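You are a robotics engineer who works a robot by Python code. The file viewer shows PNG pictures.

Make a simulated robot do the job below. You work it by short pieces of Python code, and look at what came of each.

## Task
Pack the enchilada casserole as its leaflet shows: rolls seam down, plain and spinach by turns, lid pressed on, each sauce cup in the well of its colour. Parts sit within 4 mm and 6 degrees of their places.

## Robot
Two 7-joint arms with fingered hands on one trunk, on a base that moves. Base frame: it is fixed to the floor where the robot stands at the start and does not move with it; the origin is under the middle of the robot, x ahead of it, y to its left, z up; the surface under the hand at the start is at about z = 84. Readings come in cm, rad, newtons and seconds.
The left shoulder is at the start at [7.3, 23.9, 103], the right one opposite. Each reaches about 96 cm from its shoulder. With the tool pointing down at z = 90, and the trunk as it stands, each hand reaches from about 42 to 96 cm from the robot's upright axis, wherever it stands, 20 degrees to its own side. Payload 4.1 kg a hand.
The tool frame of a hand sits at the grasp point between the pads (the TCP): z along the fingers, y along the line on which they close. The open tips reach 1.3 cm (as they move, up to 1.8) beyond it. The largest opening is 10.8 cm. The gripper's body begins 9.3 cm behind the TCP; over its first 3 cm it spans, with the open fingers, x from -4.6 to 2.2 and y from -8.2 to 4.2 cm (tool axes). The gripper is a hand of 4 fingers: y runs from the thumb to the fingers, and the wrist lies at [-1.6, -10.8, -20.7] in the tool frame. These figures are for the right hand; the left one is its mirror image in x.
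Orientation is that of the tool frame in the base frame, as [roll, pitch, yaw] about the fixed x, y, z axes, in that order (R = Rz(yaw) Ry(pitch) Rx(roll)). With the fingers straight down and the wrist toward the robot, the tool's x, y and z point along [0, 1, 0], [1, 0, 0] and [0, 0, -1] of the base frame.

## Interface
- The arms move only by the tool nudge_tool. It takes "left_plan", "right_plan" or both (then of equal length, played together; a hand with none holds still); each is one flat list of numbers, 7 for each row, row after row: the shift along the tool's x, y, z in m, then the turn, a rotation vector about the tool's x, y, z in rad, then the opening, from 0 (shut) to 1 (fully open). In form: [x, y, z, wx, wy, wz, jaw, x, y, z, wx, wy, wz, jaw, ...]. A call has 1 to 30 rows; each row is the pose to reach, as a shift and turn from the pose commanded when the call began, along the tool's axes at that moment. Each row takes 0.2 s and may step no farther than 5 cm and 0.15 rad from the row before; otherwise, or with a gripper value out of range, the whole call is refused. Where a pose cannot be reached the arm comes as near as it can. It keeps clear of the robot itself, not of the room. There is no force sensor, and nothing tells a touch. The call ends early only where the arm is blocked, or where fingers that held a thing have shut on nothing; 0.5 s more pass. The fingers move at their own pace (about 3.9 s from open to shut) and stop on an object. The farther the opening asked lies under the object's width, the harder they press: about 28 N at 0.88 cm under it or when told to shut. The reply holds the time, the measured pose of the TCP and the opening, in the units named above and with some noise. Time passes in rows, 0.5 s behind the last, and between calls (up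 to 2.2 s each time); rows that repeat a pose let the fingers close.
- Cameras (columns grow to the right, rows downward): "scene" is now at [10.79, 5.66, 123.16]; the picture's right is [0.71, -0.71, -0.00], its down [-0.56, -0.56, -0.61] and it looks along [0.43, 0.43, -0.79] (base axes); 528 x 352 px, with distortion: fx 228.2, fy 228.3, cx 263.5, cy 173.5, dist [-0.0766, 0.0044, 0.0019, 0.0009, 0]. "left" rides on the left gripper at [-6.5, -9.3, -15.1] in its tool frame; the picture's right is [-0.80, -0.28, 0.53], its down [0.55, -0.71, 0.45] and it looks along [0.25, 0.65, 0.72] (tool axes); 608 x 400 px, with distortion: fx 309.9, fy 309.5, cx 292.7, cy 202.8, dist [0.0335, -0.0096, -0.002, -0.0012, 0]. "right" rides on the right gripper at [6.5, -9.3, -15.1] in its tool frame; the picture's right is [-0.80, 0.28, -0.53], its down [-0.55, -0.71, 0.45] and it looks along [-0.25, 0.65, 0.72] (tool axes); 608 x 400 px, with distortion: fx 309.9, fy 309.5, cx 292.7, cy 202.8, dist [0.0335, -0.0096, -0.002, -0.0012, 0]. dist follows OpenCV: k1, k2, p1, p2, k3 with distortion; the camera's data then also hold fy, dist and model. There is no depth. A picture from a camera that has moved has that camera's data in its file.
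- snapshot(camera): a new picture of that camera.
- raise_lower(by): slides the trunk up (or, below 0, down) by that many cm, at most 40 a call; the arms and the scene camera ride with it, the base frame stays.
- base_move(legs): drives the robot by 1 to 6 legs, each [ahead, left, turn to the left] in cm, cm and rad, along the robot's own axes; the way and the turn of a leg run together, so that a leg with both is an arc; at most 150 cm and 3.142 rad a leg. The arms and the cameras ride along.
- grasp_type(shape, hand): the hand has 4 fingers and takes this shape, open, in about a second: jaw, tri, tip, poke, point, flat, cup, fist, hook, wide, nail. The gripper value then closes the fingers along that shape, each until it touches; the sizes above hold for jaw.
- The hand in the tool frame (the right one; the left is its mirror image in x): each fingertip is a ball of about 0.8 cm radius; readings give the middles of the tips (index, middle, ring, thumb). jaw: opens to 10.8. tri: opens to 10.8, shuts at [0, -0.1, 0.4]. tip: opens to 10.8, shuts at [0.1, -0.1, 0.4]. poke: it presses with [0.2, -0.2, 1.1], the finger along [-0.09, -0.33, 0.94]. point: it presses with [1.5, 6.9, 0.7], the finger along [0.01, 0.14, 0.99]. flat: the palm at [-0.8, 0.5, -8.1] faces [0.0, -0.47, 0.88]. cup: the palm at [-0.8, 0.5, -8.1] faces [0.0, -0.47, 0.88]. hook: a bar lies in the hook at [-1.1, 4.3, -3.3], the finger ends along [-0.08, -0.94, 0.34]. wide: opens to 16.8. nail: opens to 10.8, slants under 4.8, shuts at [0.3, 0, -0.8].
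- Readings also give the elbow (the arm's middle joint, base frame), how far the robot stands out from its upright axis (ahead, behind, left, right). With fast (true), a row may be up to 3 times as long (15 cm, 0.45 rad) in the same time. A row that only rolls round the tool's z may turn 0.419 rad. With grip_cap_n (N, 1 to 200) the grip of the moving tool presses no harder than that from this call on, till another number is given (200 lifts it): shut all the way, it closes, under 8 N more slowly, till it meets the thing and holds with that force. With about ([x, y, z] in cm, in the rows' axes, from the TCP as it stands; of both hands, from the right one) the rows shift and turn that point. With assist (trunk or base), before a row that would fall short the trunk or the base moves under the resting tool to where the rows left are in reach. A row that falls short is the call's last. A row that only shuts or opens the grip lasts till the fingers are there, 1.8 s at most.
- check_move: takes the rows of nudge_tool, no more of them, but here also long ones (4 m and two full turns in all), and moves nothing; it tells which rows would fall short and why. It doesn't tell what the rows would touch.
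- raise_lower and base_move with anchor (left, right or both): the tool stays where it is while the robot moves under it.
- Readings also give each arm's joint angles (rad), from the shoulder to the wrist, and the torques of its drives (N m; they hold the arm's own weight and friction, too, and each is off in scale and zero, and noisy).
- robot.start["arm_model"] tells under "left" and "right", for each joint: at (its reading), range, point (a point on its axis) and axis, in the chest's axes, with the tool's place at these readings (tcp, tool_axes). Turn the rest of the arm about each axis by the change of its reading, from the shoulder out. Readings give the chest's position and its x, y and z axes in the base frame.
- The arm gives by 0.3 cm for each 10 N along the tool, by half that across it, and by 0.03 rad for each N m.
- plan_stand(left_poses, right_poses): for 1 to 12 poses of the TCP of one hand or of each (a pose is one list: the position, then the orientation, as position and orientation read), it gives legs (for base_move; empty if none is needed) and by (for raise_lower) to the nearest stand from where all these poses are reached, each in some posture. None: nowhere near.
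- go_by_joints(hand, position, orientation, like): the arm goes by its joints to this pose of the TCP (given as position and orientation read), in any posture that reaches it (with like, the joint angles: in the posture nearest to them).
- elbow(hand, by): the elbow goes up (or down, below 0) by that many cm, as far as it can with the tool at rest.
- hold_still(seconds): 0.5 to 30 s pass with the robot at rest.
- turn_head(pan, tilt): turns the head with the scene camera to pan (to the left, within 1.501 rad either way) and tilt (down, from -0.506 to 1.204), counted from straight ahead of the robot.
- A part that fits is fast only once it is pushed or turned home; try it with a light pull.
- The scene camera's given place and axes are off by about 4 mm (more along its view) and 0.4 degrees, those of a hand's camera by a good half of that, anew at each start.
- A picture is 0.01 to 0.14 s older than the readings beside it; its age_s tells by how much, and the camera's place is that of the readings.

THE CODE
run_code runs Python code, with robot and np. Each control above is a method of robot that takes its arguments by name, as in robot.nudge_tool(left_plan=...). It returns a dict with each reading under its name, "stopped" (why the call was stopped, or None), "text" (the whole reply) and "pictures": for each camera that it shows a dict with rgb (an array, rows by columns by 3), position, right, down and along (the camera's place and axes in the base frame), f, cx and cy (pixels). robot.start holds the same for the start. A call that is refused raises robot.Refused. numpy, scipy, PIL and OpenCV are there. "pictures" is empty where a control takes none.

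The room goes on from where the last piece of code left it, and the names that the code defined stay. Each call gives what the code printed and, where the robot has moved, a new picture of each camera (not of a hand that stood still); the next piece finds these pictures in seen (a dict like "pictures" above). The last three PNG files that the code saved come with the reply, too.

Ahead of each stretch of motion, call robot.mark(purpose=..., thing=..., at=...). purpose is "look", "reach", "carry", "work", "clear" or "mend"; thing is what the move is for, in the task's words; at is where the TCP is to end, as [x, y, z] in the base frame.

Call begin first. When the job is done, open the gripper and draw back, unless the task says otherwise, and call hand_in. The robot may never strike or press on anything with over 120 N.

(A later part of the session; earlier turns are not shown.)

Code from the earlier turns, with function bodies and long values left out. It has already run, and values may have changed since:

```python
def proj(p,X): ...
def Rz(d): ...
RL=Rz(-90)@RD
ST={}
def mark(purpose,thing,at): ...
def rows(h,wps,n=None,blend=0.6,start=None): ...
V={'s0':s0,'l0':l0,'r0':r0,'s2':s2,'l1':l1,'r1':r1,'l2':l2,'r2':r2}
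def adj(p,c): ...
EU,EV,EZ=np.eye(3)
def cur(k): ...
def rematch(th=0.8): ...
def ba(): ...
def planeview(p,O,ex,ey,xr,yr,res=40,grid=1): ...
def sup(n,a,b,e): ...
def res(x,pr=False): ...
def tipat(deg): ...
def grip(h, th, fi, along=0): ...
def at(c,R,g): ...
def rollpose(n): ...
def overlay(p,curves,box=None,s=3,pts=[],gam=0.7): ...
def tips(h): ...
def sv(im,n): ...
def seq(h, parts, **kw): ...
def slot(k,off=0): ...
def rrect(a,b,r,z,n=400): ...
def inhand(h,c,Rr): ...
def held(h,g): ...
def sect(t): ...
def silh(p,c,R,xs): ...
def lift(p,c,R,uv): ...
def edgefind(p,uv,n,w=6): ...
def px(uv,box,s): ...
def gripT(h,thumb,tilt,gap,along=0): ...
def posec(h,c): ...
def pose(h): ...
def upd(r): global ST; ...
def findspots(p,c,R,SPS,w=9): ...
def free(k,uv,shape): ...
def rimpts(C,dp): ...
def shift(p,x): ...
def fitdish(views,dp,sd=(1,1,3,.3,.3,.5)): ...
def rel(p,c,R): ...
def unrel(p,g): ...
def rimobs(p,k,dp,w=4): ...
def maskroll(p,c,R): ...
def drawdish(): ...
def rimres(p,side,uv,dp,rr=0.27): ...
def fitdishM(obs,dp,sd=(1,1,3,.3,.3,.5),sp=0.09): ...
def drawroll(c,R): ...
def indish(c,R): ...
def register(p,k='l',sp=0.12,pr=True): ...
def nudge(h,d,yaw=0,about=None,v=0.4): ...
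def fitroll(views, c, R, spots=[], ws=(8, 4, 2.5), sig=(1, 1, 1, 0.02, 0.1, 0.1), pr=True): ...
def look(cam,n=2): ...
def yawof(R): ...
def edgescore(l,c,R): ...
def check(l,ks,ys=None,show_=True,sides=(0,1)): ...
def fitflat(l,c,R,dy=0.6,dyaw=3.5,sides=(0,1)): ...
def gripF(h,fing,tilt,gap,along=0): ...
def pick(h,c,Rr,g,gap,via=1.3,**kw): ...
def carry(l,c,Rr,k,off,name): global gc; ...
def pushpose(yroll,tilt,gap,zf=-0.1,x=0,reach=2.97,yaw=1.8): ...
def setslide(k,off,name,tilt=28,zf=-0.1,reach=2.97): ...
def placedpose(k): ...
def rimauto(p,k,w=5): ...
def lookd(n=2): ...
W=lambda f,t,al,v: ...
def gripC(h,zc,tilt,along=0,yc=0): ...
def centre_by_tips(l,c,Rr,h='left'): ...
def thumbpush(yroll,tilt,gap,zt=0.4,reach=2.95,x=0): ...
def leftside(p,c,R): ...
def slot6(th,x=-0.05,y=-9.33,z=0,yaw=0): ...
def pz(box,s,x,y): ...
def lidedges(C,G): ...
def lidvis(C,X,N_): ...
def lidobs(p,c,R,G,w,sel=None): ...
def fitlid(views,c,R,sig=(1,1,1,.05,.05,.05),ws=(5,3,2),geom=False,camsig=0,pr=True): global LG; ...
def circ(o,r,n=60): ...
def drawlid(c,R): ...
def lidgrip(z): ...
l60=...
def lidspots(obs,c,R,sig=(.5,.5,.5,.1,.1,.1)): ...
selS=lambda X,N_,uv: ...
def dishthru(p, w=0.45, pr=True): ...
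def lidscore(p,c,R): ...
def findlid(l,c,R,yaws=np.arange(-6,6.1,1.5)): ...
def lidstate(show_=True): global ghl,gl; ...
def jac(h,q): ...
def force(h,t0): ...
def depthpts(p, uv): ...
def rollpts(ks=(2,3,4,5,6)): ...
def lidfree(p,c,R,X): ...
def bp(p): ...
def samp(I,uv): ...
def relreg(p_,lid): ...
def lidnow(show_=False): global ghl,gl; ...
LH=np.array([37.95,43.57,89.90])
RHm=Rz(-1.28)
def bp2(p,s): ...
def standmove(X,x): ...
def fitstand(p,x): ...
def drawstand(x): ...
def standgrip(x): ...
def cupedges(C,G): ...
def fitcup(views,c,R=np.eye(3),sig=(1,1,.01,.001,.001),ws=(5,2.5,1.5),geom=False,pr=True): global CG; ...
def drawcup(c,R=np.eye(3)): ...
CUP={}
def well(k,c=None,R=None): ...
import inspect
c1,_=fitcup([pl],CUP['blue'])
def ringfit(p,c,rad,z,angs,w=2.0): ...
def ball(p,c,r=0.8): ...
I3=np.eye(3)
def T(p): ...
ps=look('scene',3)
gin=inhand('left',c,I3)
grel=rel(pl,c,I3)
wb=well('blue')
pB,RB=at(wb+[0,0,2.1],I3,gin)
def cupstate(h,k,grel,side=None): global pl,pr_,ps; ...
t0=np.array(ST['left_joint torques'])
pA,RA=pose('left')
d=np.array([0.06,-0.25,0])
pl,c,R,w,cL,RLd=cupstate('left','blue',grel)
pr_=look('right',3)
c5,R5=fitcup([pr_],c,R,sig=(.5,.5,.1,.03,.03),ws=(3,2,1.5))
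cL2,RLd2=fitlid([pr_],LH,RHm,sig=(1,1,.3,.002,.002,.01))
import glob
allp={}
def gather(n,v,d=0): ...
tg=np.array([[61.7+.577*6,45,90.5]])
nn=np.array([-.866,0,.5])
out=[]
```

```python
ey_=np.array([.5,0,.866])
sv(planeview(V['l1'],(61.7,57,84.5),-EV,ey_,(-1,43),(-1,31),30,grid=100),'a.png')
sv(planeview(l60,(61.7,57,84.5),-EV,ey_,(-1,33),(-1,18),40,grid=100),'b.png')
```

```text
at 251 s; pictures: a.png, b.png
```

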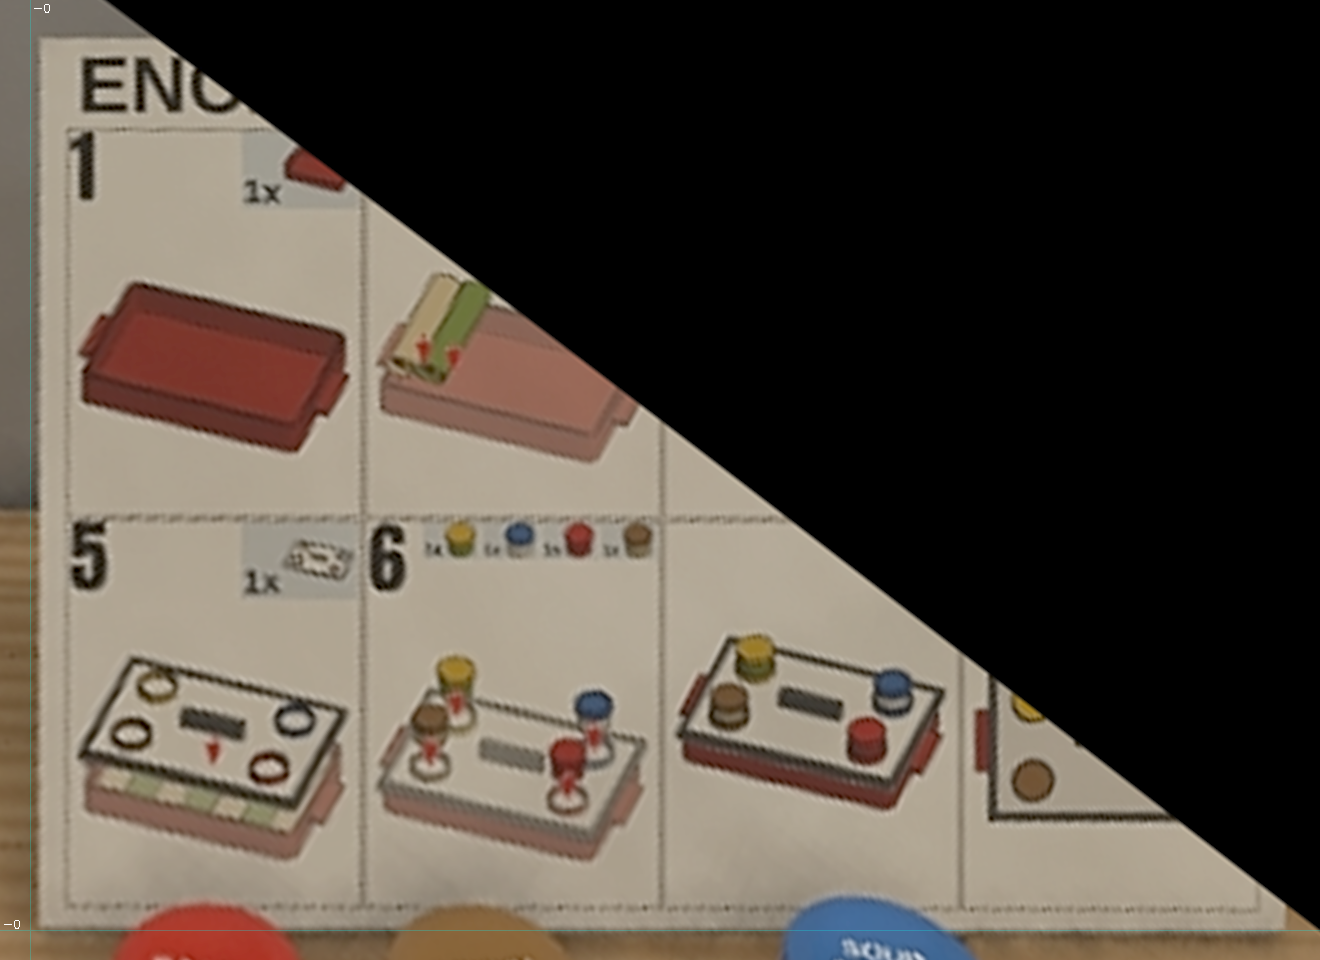

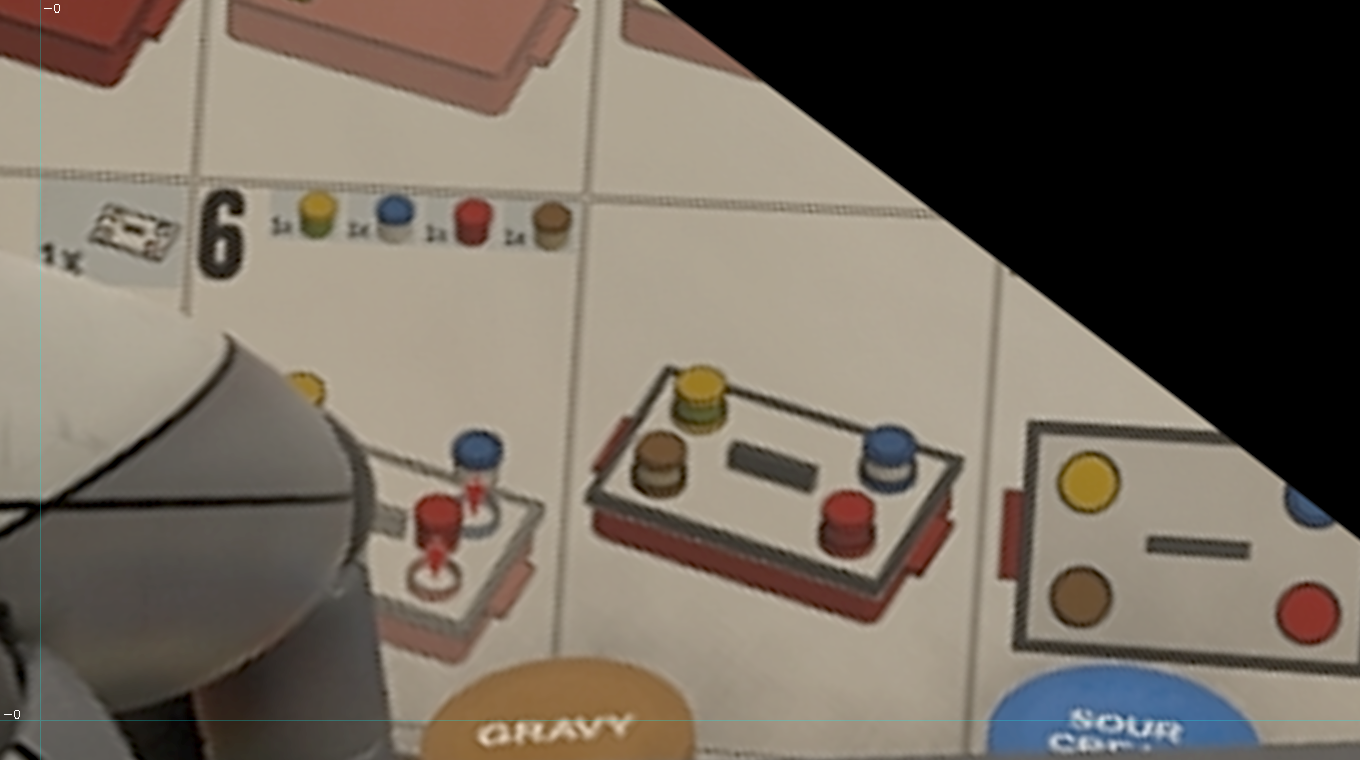

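```python
pA,RA=pose('left')
mark('clear','blue sauce cup',pA+[0,0,3.6])
seq('left',[6.8,[(pA+[0,0,3.6],RA,6.9,1.8)]])
R30=Rz(30)@RL; gB=(Rz(30)@np.array([-0.12,0,4.3]),R30)
pG,_=at(CUP['brown'],I3,gB)
mark('reach','brown sauce cup',pG)
seq('left',[[(pG+[-0.5,-0.5,9.5],R30,6.9,3.5),(pG+[0,0,3.6],R30,6.9,2.0)]],blend=0.7)
pl=look('left',3); ps=look('scene',3); pr_=look('right',3)
c1,_=fitcup([pl],CUP['brown']); 
cL,RLd=fitlid([pl],LH,RHm,sig=(1,1,.3,.002,.002,.005))
print(pose('left')[0]-pG, tips('left')-c1)
sv(overlay(pl,drawcup(c1)+drawcup(well('blue',cL,RLd))+drawcup(CUP['red']),(0,0,608,400),2),'a.png')
sv(overlay(pr_,drawcup(well('blue',cL2,RLd2)),(190,130,280,210),10),'b.png')
```

```text
rows 5 []
left [43.28 32.05 97.76] x [ 1.    -0.002  0.   ] z [-0.    -0.001 -1.   ] gap 6.96 elbow [ 15.  61. 117.] q [ 0.7   1.14 -0.62  1.98  1.78 -1.26 -0.77]
rows 9 []
left [56.08 42.88 91.76] x [ 0.865  0.502 -0.003] z [-0.003 -0.    -1.   ] gap 6.96 elbow [ 18.  59. 114.] q [ 0.73  1.04 -0.65  1.49  1.62 -1.11 -0.69]
cup [56.25 42.95 83.75] lean [ 0. -0.] [(37, 0.26)]
lid [38.02 43.49 90.01] rpy [ 0.02 -0.01 -1.48] [(33, 0.23)]
[0.09550515 0.04873483 3.74946542] [[ 1.26107252 -3.90750072  7.47726683]
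 [ 2.93396855 -3.08428364  7.61950787]
 [ 1.93860429  2.02666876 14.11072621]
 [-1.7582663   4.01075641  7.70220501]]
at 256 s; pictures: scene, left, a.png, b.png
```

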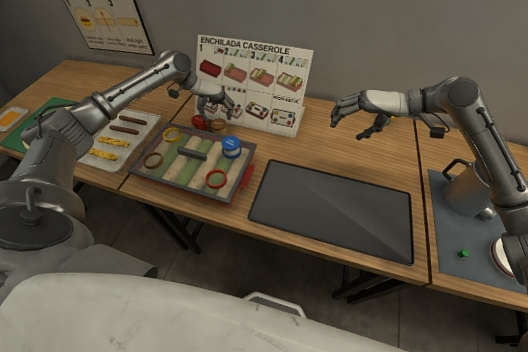

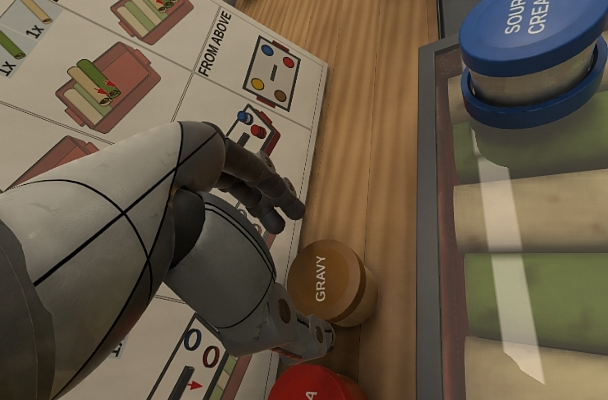

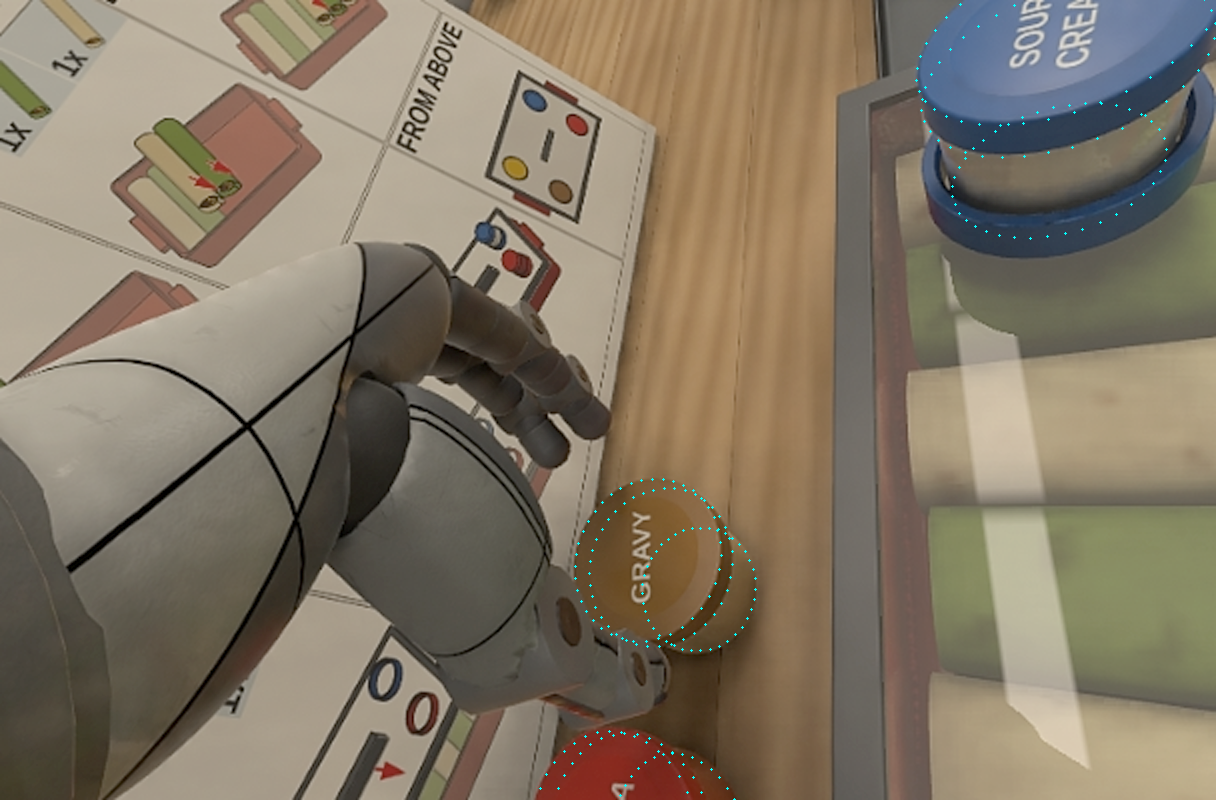

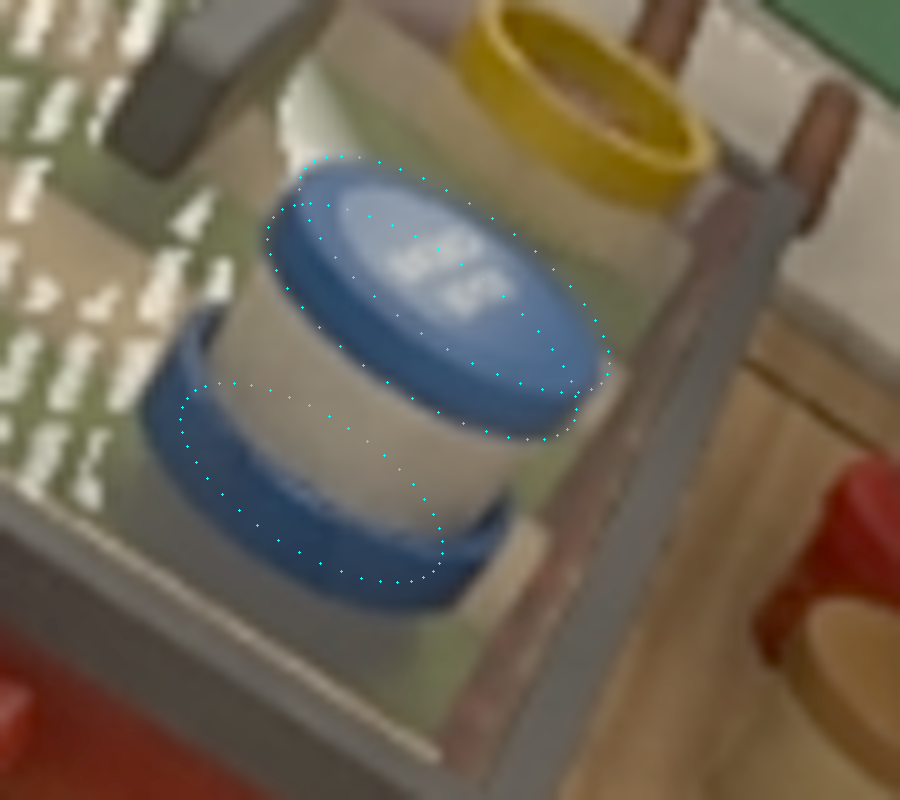

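```python
cr0,_=fitcup([ps,pr_],CUP['red'])
gB=(Rz(30)@np.array([-0.12,0,4.3]),R30)
ok=pick('left',c1,I3,gB,6.6,via=1.5,grip_cap_n=12)
pl=look('left',3); ps=look('scene',3); pr_=look('right',3)
c,R=fitcup([pl],c1,sig=(1,1,.1,.05,.05))
c,R=fitcup([pl],c1,sig=(1,1,.1,.001,.001))
gin=inhand('left',c,I3); grel=rel(pl,c,I3); print(gin[0])
sv(overlay(pl,drawcup(c,R)+drawcup(CUP['red']+c1-CUP['brown']),(200,140,440,400),4),'a.png')
wb=well('brown'); pA,RA=pose('left'); pB,RB=at(wb+[0,0,2.1],I3,gin)
wps=[(pA+[0,0,1.0],RA,0,0.8),(pA+[0,0,11.0],RA,0,2.6),(pB+[0,0,2.6],RB,0,3.2),(pB,RB,0,1.0)]
seq('left',[wps],blend=0.6,check=True)
```

```text
cup [56.26 51.18 83.75] lean [ 0. -0.] [(59, 0.02), (38, 0.02)]
rows 5 []
left [56.04 42.81 87.9 ] x [0.865 0.502 0.004] z [ 0.004  0.001 -1.   ] gap 6.63 elbow [ 18.  58. 112.] q [ 0.7   1.   -0.66  1.45  1.6  -1.06 -0.73]
err [-0.1  -0.08 -0.15]
rows 1 []
left [56.05 42.81 87.87] x [0.865 0.502 0.004] z [ 0.004  0.001 -1.   ] gap 4.96 elbow [ 18.  58. 112.] q [ 0.7   1.   -0.66  1.45  1.6  -1.06 -0.73]
[[ 0.57 -3.2   3.67]
 [ 2.27 -2.43  3.74]
 [ 1.79  1.85 10.61]
 [-1.71  3.02  3.85]]
cup [56.3  42.79 83.75] lean [0.  1.1] [(21, 0.05)]
cup [56.31 42.83 83.74] lean [-0.  0.] [(21, 0.23)]
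[-0.20338725 -0.03519014  4.25920557]
18 every row is in reach
left fingertips at the last pose, as now bent (base frame): [[10.0, 60.4, 95.6], [11.3, 61.8, 95.6], [9.1, 65.5, 102.5], [5.5, 65.3, 95.7]]
at 259 s; pictures: scene, left, a.png
```

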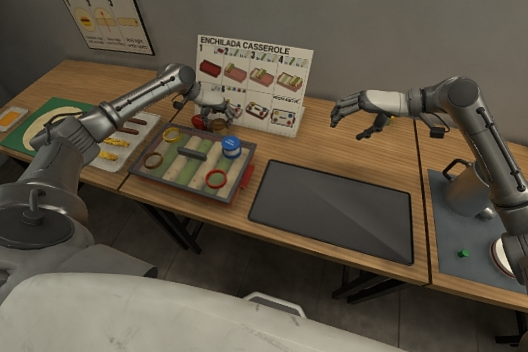

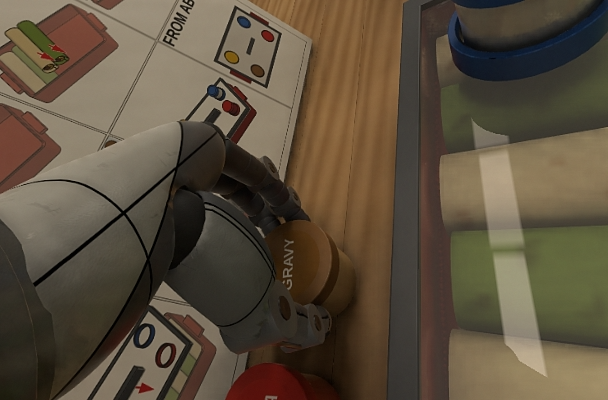

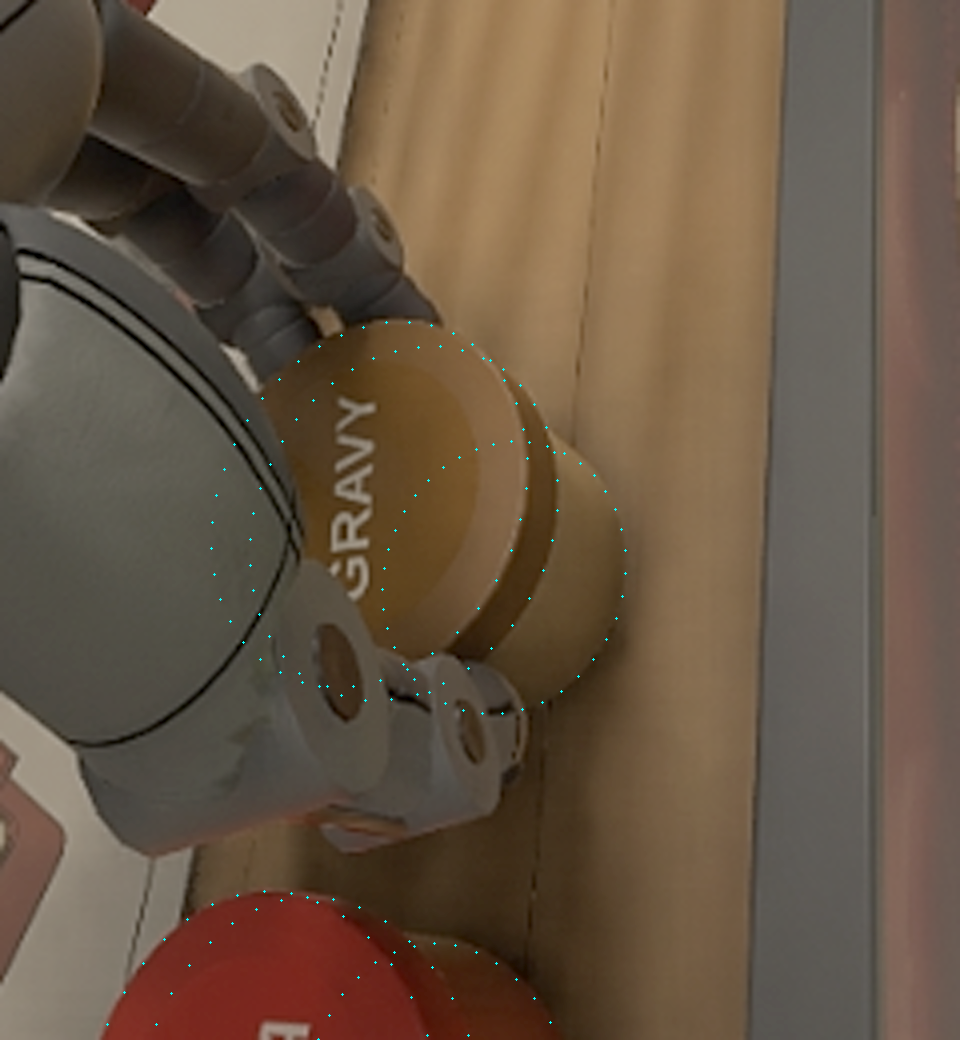

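```python
mark('carry','brown sauce cup',at(wb,I3,gin)[0])
seq('left',[wps],blend=0.6)
pl,c,R,w,cL,RLd=cupstate('left','brown',grel)
c6,R6=fitcup([ps],c,R,sig=(.5,.5,.1,.03,.03),ws=(3,2,1.5)); cL3,RLd3=fitlid([ps],LH,RHm,sig=(1,1,.3,.002,.002,.01)); print(c6-well('brown',cL3,RLd3))
pr_=look('right',3); c5,R5=fitcup([pr_],c,R,sig=(.5,.5,.1,.03,.03),ws=(3,2,1.5)); cL2,RLd2=fitlid([pr_],LH,RHm,sig=(1,1,.3,.002,.002,.01)); print(c5-well('brown',cL2,RLd2))
sv(overlay(pl,drawcup(c,R)+drawlid(cL,RLd)+[circ(w,3.1)],(220,140,480,380),4),'a.png')
def around(p,X,h=35): 
    u_=proj(p,np.array([X]))[0].astype(int); return (max(0,u_[0]-h),max(0,u_[1]-h),u_[0]+h,u_[1]+h)
sv(overlay(ps,drawcup(c6,R6),around(ps,c),12),'b.png')
```

```text
rows 18 []
left [32.12 54.78 95.88] x [0.865 0.502 0.004] z [ 0.004  0.001 -1.   ] gap 4.85 elbow [ -3.  68. 133.] q [-0.09  1.77 -0.25  2.    2.2  -0.74 -1.02]
cup [32.35 54.94 91.9 ] lean [-0.8  0.7] [(21, 0.21)]
lid [38.06 43.6  90.02] rpy [ 0.03 -0.05 -1.36] [(126, 0.21)]
slip [ 0.04 -0.04 -0.  ] cup - well [-0.16 -0.01  1.88]  by arm [-0.08  0.07  2.  ]
cup [32.38 54.96 91.9 ] lean [-0.7  0.7] [(59, 0.03)]
lid [38.26 43.74 89.79] rpy [ 0.01 -0.01 -1.44] [(192, 0.3)]
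[-0.35843768 -0.13828556  2.11209017]
cup [32.31 54.95 91.9 ] lean [-0.4  1.4] [(57, 0.01)]
lid [37.97 43.73 89.88] rpy [-0.04  0.03 -1.53] [(182, 0.24)]
[-0.15510235 -0.14346422  2.02401939]
at 263 s; pictures: scene, left, a.png, b.png
```

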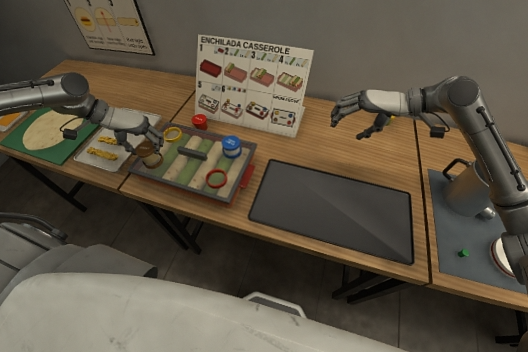

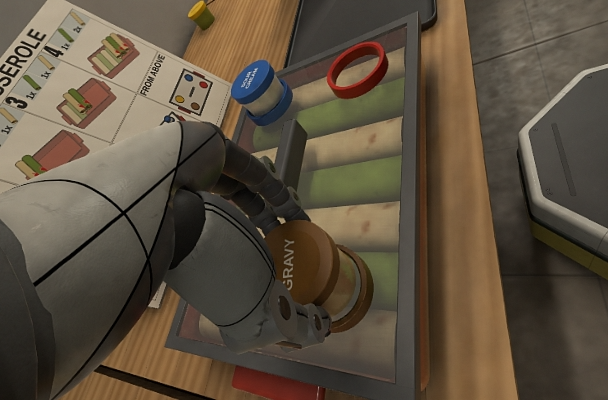

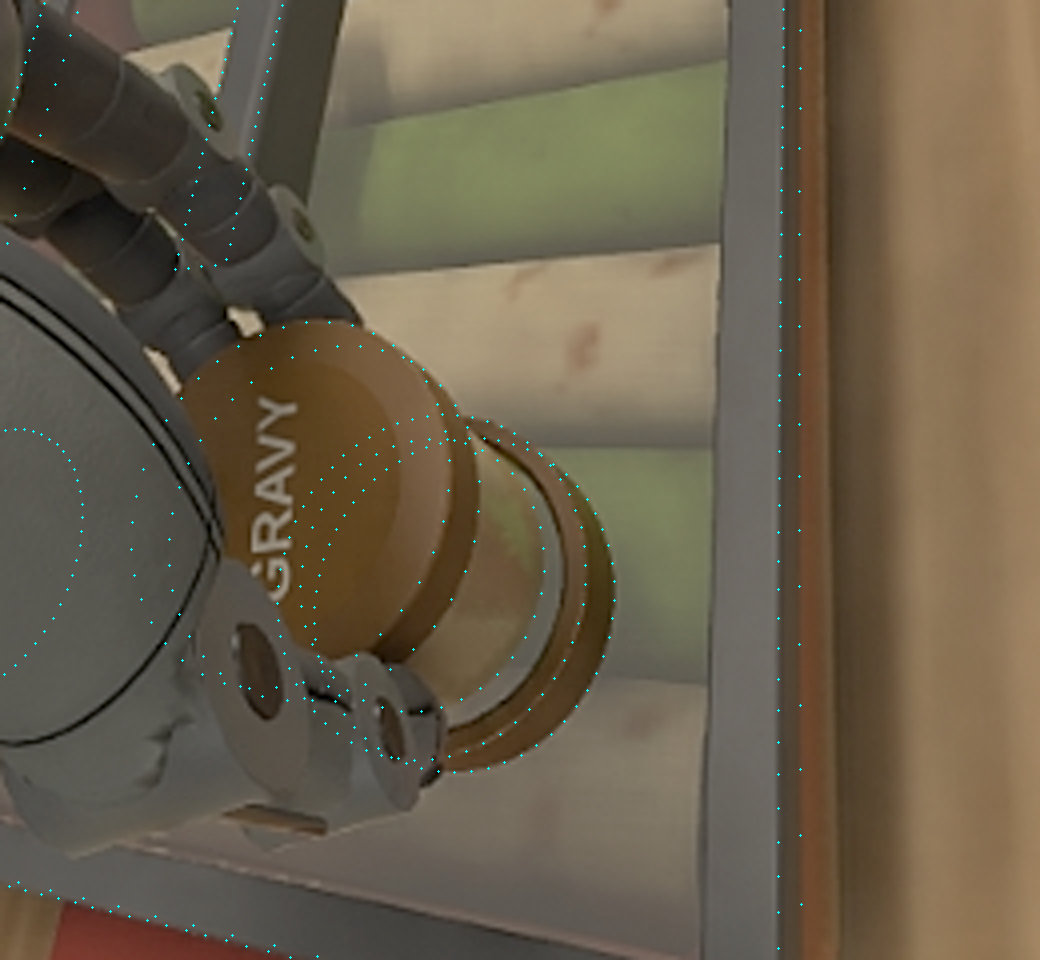

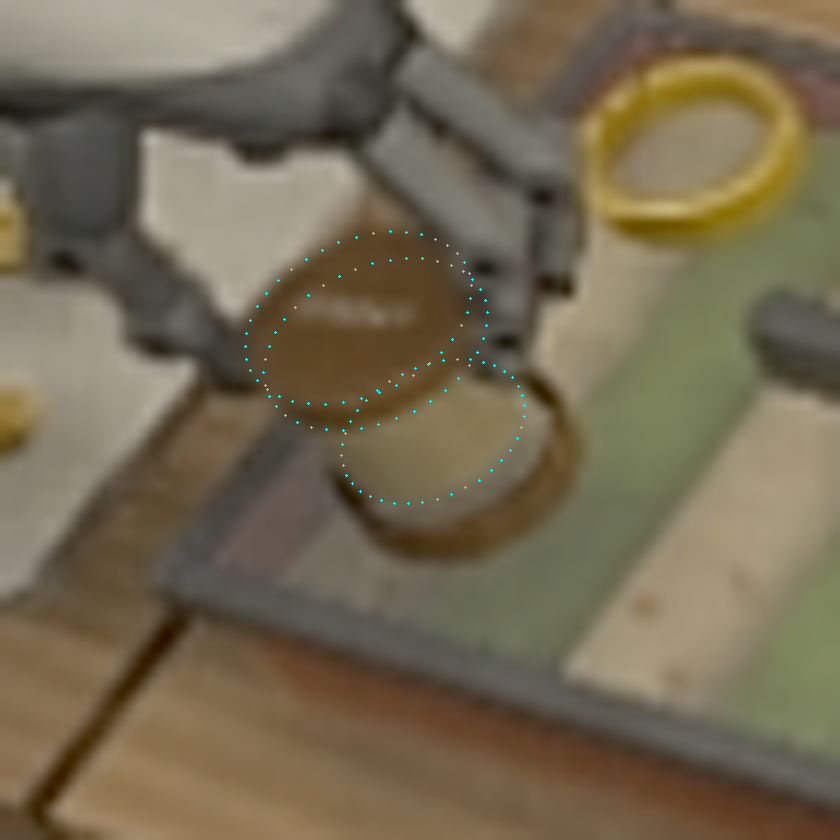

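```python
t0=np.array(ST['left_joint torques'])
pA,RA=pose('left'); d=np.array([0.17,0.03,0])
seq('left',[[(pA+d+[0,0,-0.2],RA,0,0.25),(pA+d+[0,0,-2.15],RA,0,0.5)]],blend=0.2)
force('left',t0)
pl,c,R,w,cL,RLd=cupstate('left','brown',grel)
sv(overlay(pl,drawcup(c,R),(220,180,420,380),4),'a.png')
sv(overlay(ps,drawcup(c,R),around(ps,c),12),'b.png')
```

```text
rows 6 []
left [32.24 54.73 93.88] x [0.865 0.502 0.004] z [ 0.004  0.001 -1.   ] gap 4.88 elbow [ -3.  68. 131.] q [-0.04  1.72 -0.32  2.    2.14 -0.73 -1.01]
force by hand [ 0.2 -1.  -2.2] res [ 0.2 -0.1 -0.   0.  -0.3 -0.3  0.1]
cup [32.42 54.86 89.82] lean [0.3 0.4] [(20, 0.27)]
lid [37.98 43.57 89.96] rpy [ 0.09  0.   -1.43] [(116, 0.21)]
slip [ 0.   -0.09 -0.  ] cup - well [-0.03 -0.06 -0.16]  by arm [ 0.03  0.04 -0.08]
at 265 s; pictures: scene, left, a.png, b.png
```

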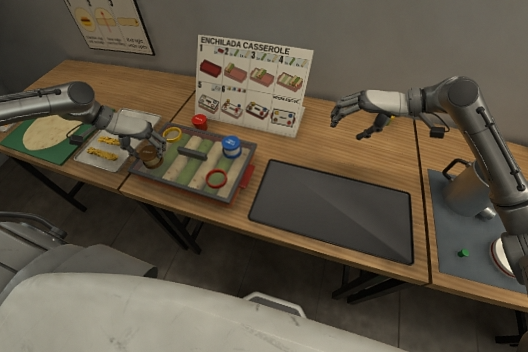

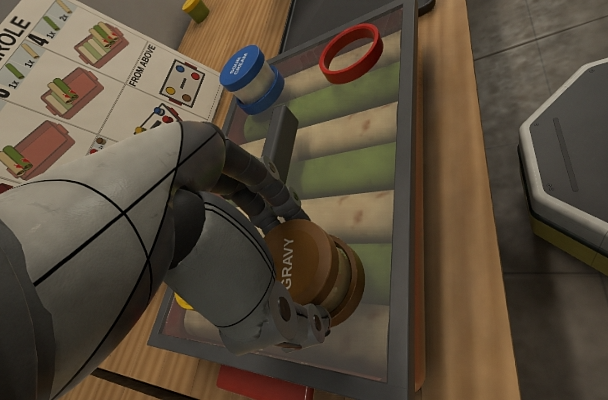

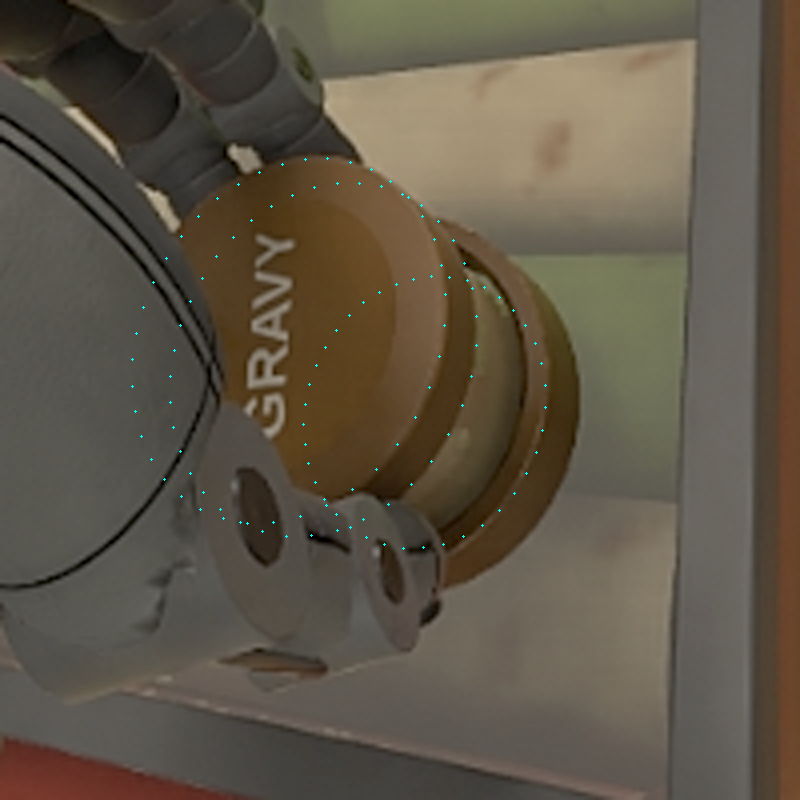

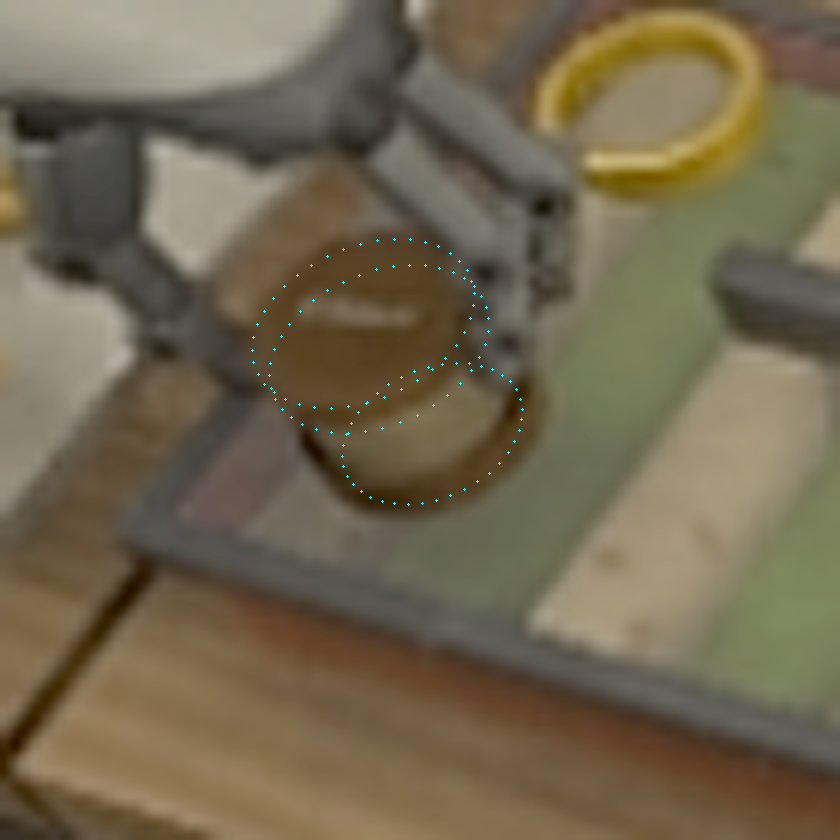

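```python
pA,RA=pose('left')
mark('clear','brown sauce cup',pA+[0,0,3.8])
seq('left',[6.8,[(pA+[0,0,3.8],RA,6.9,1.9)]])
R10=Rz(10)@RL; gR=(Rz(10)@np.array([-0.12,0,4.38]),R10)
pG,_=at(CUP['red'],I3,gR)
mark('reach','red sauce cup',pG)
seq('left',[[(pG+[-0.7,0,9.2],R10,6.9,3.8),(pG+[0,0,3.6],R10,6.9,2.0)]],blend=0.7)
pl=look('left',3); ps=look('scene',3); pr_=look('right',3)
c1,_=fitcup([pl],CUP['red']); 
cL,RLd=fitlid([pl],LH,RHm,sig=(1,1,.3,.002,.002,.005))
print(pose('left')[0]-pG, tips('left')-c1)
sv(overlay(pl,drawcup(c1)+drawcup(well('blue',cL,RLd)),(0,0,608,400),2),'a.png')
sv(overlay(pr_,drawcup(well('brown',cL2,RLd2)),around(pr_,well('brown'),30),12),'b.png')
```

```text
rows 5 []
left [32.09 54.86 97.66] x [0.865 0.502 0.006] z [ 0.005  0.002 -1.   ] gap 6.76 elbow [ -3.  67. 134.] q [-0.08  1.82 -0.25  2.    2.26 -0.73 -1.05]
rows 11 []
left [56.25 51.14 91.77] x [ 0.985  0.174 -0.008] z [-0.006 -0.01  -1.   ] gap 6.76 elbow [ 22.  56. 116.] q [ 0.86  0.96 -0.59  1.03  1.79 -1.47 -1.33]
cup [56.31 51.22 83.75] lean [ 0. -0.] [(37, 0.27)]
lid [38.03 43.58 90.05] rpy [ 0.06  0.03 -1.23] [(60, 0.31)]
[ 0.26351115 -0.02100977  3.75099953] [[-0.11543242 -4.38984871  7.71406461]
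 [ 1.89502335 -4.04201637  7.76285224]
 [ 2.71386607  1.2612914  14.14133351]
 [-0.14458126  4.16782015  7.78925751]]
at 270 s; pictures: scene, left, a.png, b.png
```

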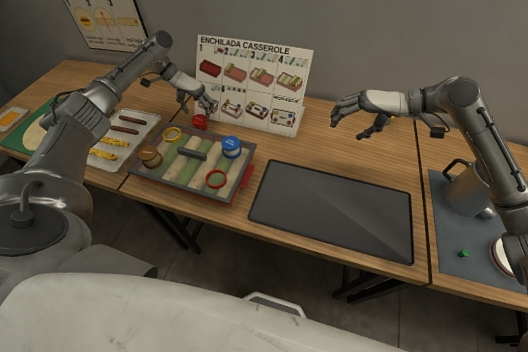

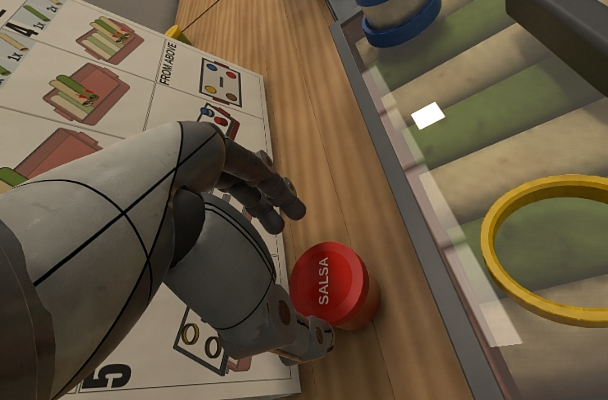

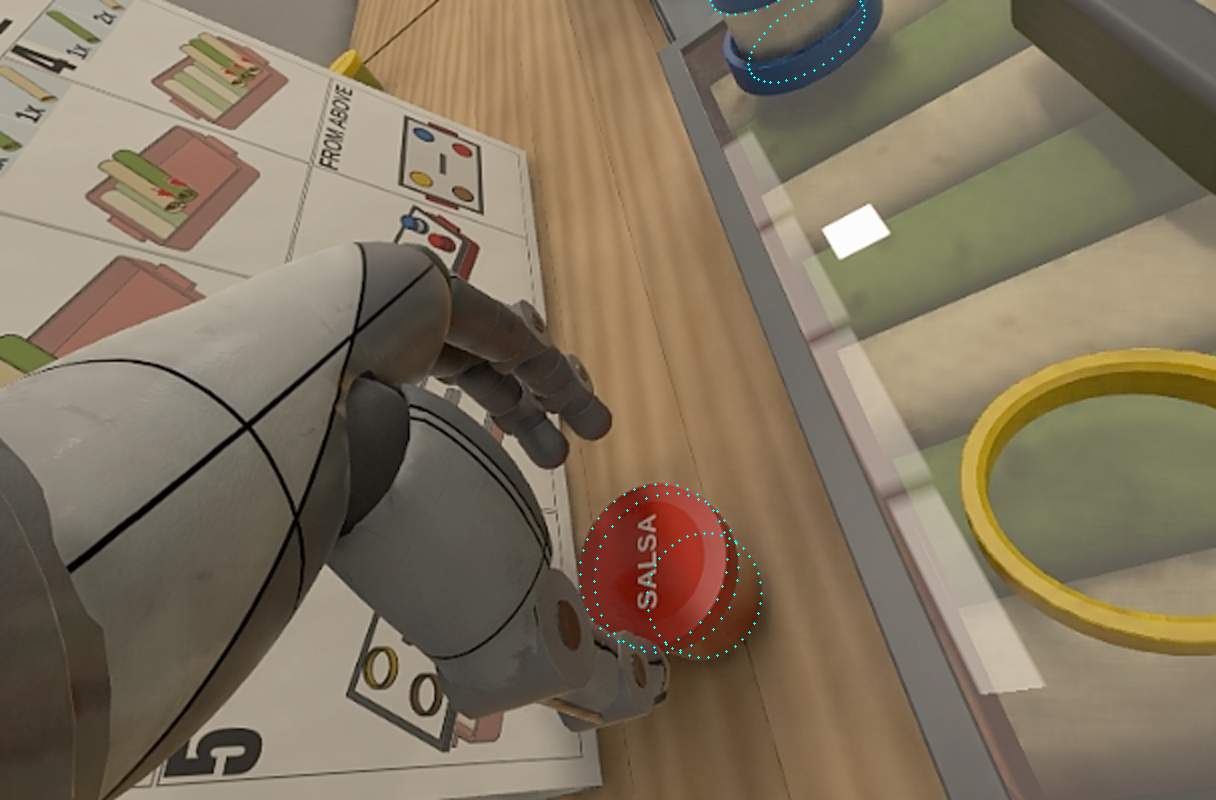

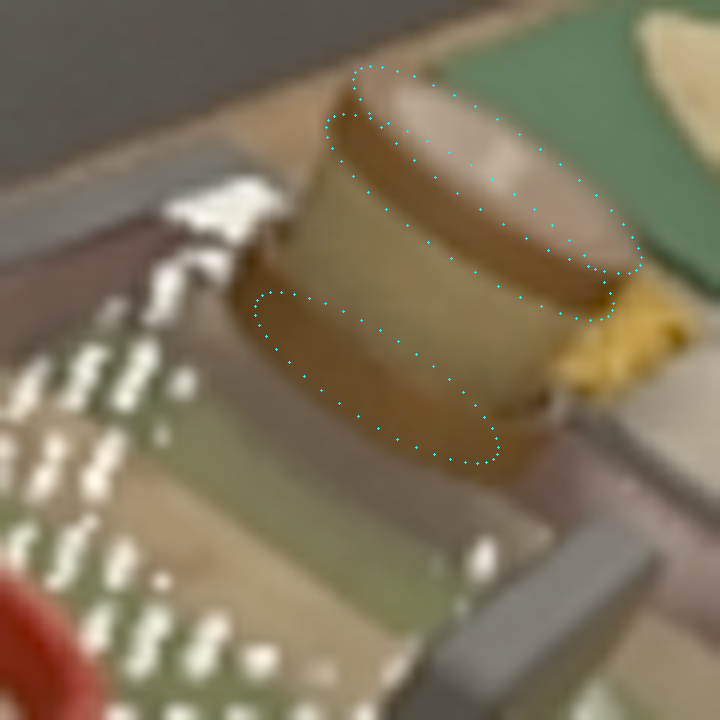

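```python
ok=pick('left',c1,I3,gR,6.6,via=1.5,grip_cap_n=12)
pl=look('left',3); ps=look('scene',3)
c,R=fitcup([pl],c1,sig=(1,1,.1,.05,.05))
c,R=fitcup([pl],c1,sig=(1,1,.1,.001,.001))
gin=inhand('left',c,I3); grel=rel(pl,c,I3); print(gin[0])
sv(overlay(pl,drawcup(c,R),(200,140,440,400),4),'a.png')
wb=well('red'); pA,RA=pose('left'); pB,RB=at(wb+[0,0,2.1],I3,gin)
wps=[(pA+[0,0,1.0],RA,0,0.8),(pA+[-0.3,0,12.6],RA,0,2.8),(pB+[0,0,4.2],RB,0,3.4),(pB,RB,0,1.3)]
seq('left',[wps],blend=0.6,check=True)
rw,ab=rows('left',wps,None,0.6,(pA,RA)); print(np.round(np.array(ab)-gin[0],1))
```

```text
rows 5 []
left [56.07 51.21 87.91] x [ 0.984  0.177 -0.   ] z [ 0.    -0.001 -1.   ] gap 6.63 elbow [ 22.  56. 114.] q [ 0.83  0.93 -0.59  0.99  1.76 -1.43 -1.39]
err [-0.12  0.01 -0.22]
rows 1 []
left [56.06 51.17 87.95] x [0.984 0.177 0.   ] z [-0.     0.002 -1.   ] gap 5.0 elbow [ 22.  56. 114.] q [ 0.83  0.93 -0.59  0.99  1.76 -1.43 -1.38]
[[-0.63 -3.3   3.76]
 [ 1.17 -3.11  3.79]
 [ 2.33  1.17 10.69]
 [-0.47  3.36  3.91]]
cup [56.18 51.39 83.75] lean [ 0.7 -0.6] [(22, 0.2)]
cup [56.21 51.35 83.76] lean [ 0. -0.] [(22, 0.28)]
[-0.12347312  0.02755547  4.29557622]
19 every row is in reach
left fingertips at the last pose, as now bent (base frame): [[17.4, 39.1, 95.8], [19.0, 39.9, 95.8], [18.3, 44.3, 102.7], [14.8, 45.2, 95.9]]
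[[56.2 51.3 84.2]
 [56.2 51.3 85.5]
 [56.1 51.3 87.9]
 [56.1 51.3 90.7]
 [56.  51.3 93.4]
 [55.4 50.9 95.6]
 [53.4 49.4 96.3]
 [50.8 47.3 96.3]
 [48.1 45.2 96.3]
 [45.5 43.1 96.3]
 [42.8 41.1 96.3]
 [40.2 39.  96.3]
 [37.6 36.9 96.2]
 [34.9 34.8 96.2]
 [32.7 33.1 96. ]
 [31.9 32.5 95.1]
 [31.9 32.5 93.8]
 [31.9 32.5 92.6]
 [31.9 32.5 92. ]]
at 273 s; pictures: scene, left, a.png
```

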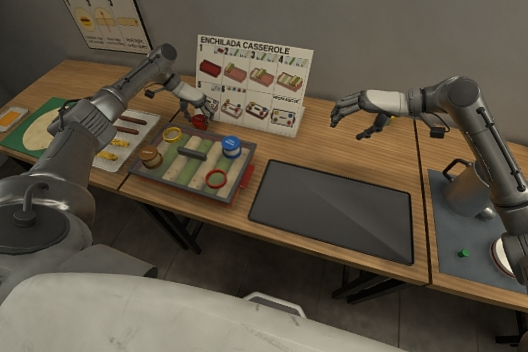

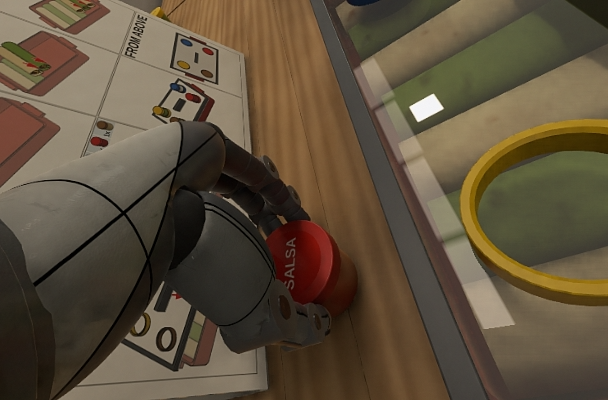

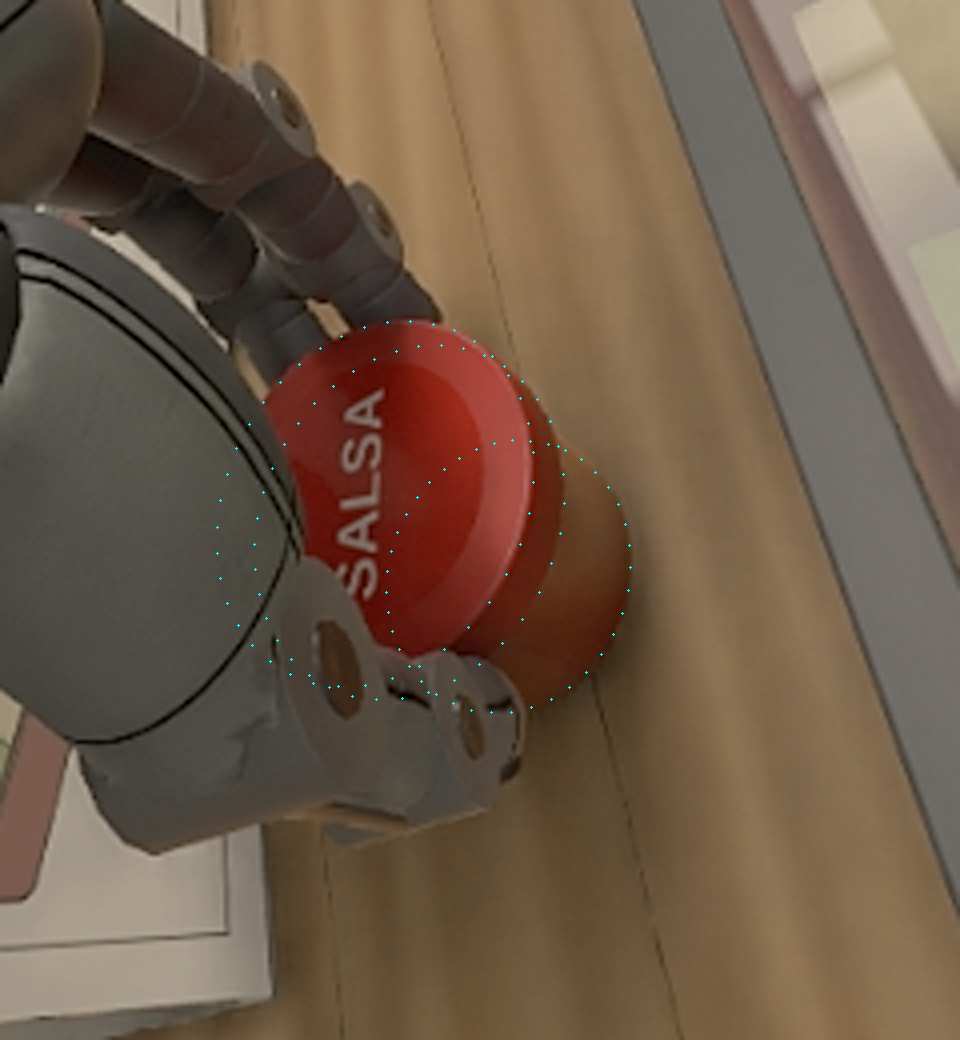

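```python
mark('carry','red sauce cup',at(wb,I3,gin)[0])
seq('left',[wps],blend=0.6)
pl,c,R,w,cL,RLd=cupstate('left','red',grel)
c6,R6=fitcup([ps],c,R,sig=(.5,.5,.1,.03,.03),ws=(3,2,1.5)); cL3,RLd3=fitlid([ps],LH,RHm,sig=(1,1,.3,.002,.002,.01)); print(c6-well('red',cL3,RLd3))
pr_=look('right',3); c5,R5=fitcup([pr_],c,R,sig=(.5,.5,.1,.03,.03),ws=(3,2,1.5)); cL2,RLd2=fitlid([pr_],LH,RHm,sig=(1,1,.3,.002,.002,.01)); print(c5-well('red',cL2,RLd2))
sv(overlay(pl,drawcup(c,R)+drawlid(cL,RLd)+[circ(w,3.1)],(220,140,480,380),4),'a.png')
sv(overlay(pr_,drawcup(c5,R5),around(pr_,c+[0,0,1],40),11),'b.png')
```

```text
rows 19 []
left [31.68 32.55 96.32] x [ 0.984  0.177 -0.   ] z [ 0.    -0.001 -1.   ] gap 4.96 elbow [  5.  66. 119.] q [ 0.38  1.37 -0.53  2.39  1.61 -1.   -0.46]
cup [31.77 32.63 92.09] lean [ 1.  -0.3] [(22, 0.21)]
lid [37.98 43.67 89.92] rpy [ 0.   0.  -1.3] [(39, 0.25)]
slip [-0.09  0.01  0.  ] cup - well [-0.16  0.04  2.17]  by arm [-0.04  0.14  2.19]
cup [31.77 32.62 92.08] lean [ 1.  -0.4] [(55, 0.02)]
lid [38.39 43.74 89.74] rpy [-0.    0.   -1.55] [(181, 0.59)]
[-0.50285472 -0.05985321  2.34026664]
cup [31.79 32.6  92.1 ] lean [ 0.4 -0. ] [(56, 0.03)]
lid [38.   43.77 89.85] rpy [-0.05  0.02 -1.64] [(179, 0.26)]
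[-0.08717108 -0.12181228  2.22902549]
at 277 s; pictures: scene, left, a.png, b.png
```

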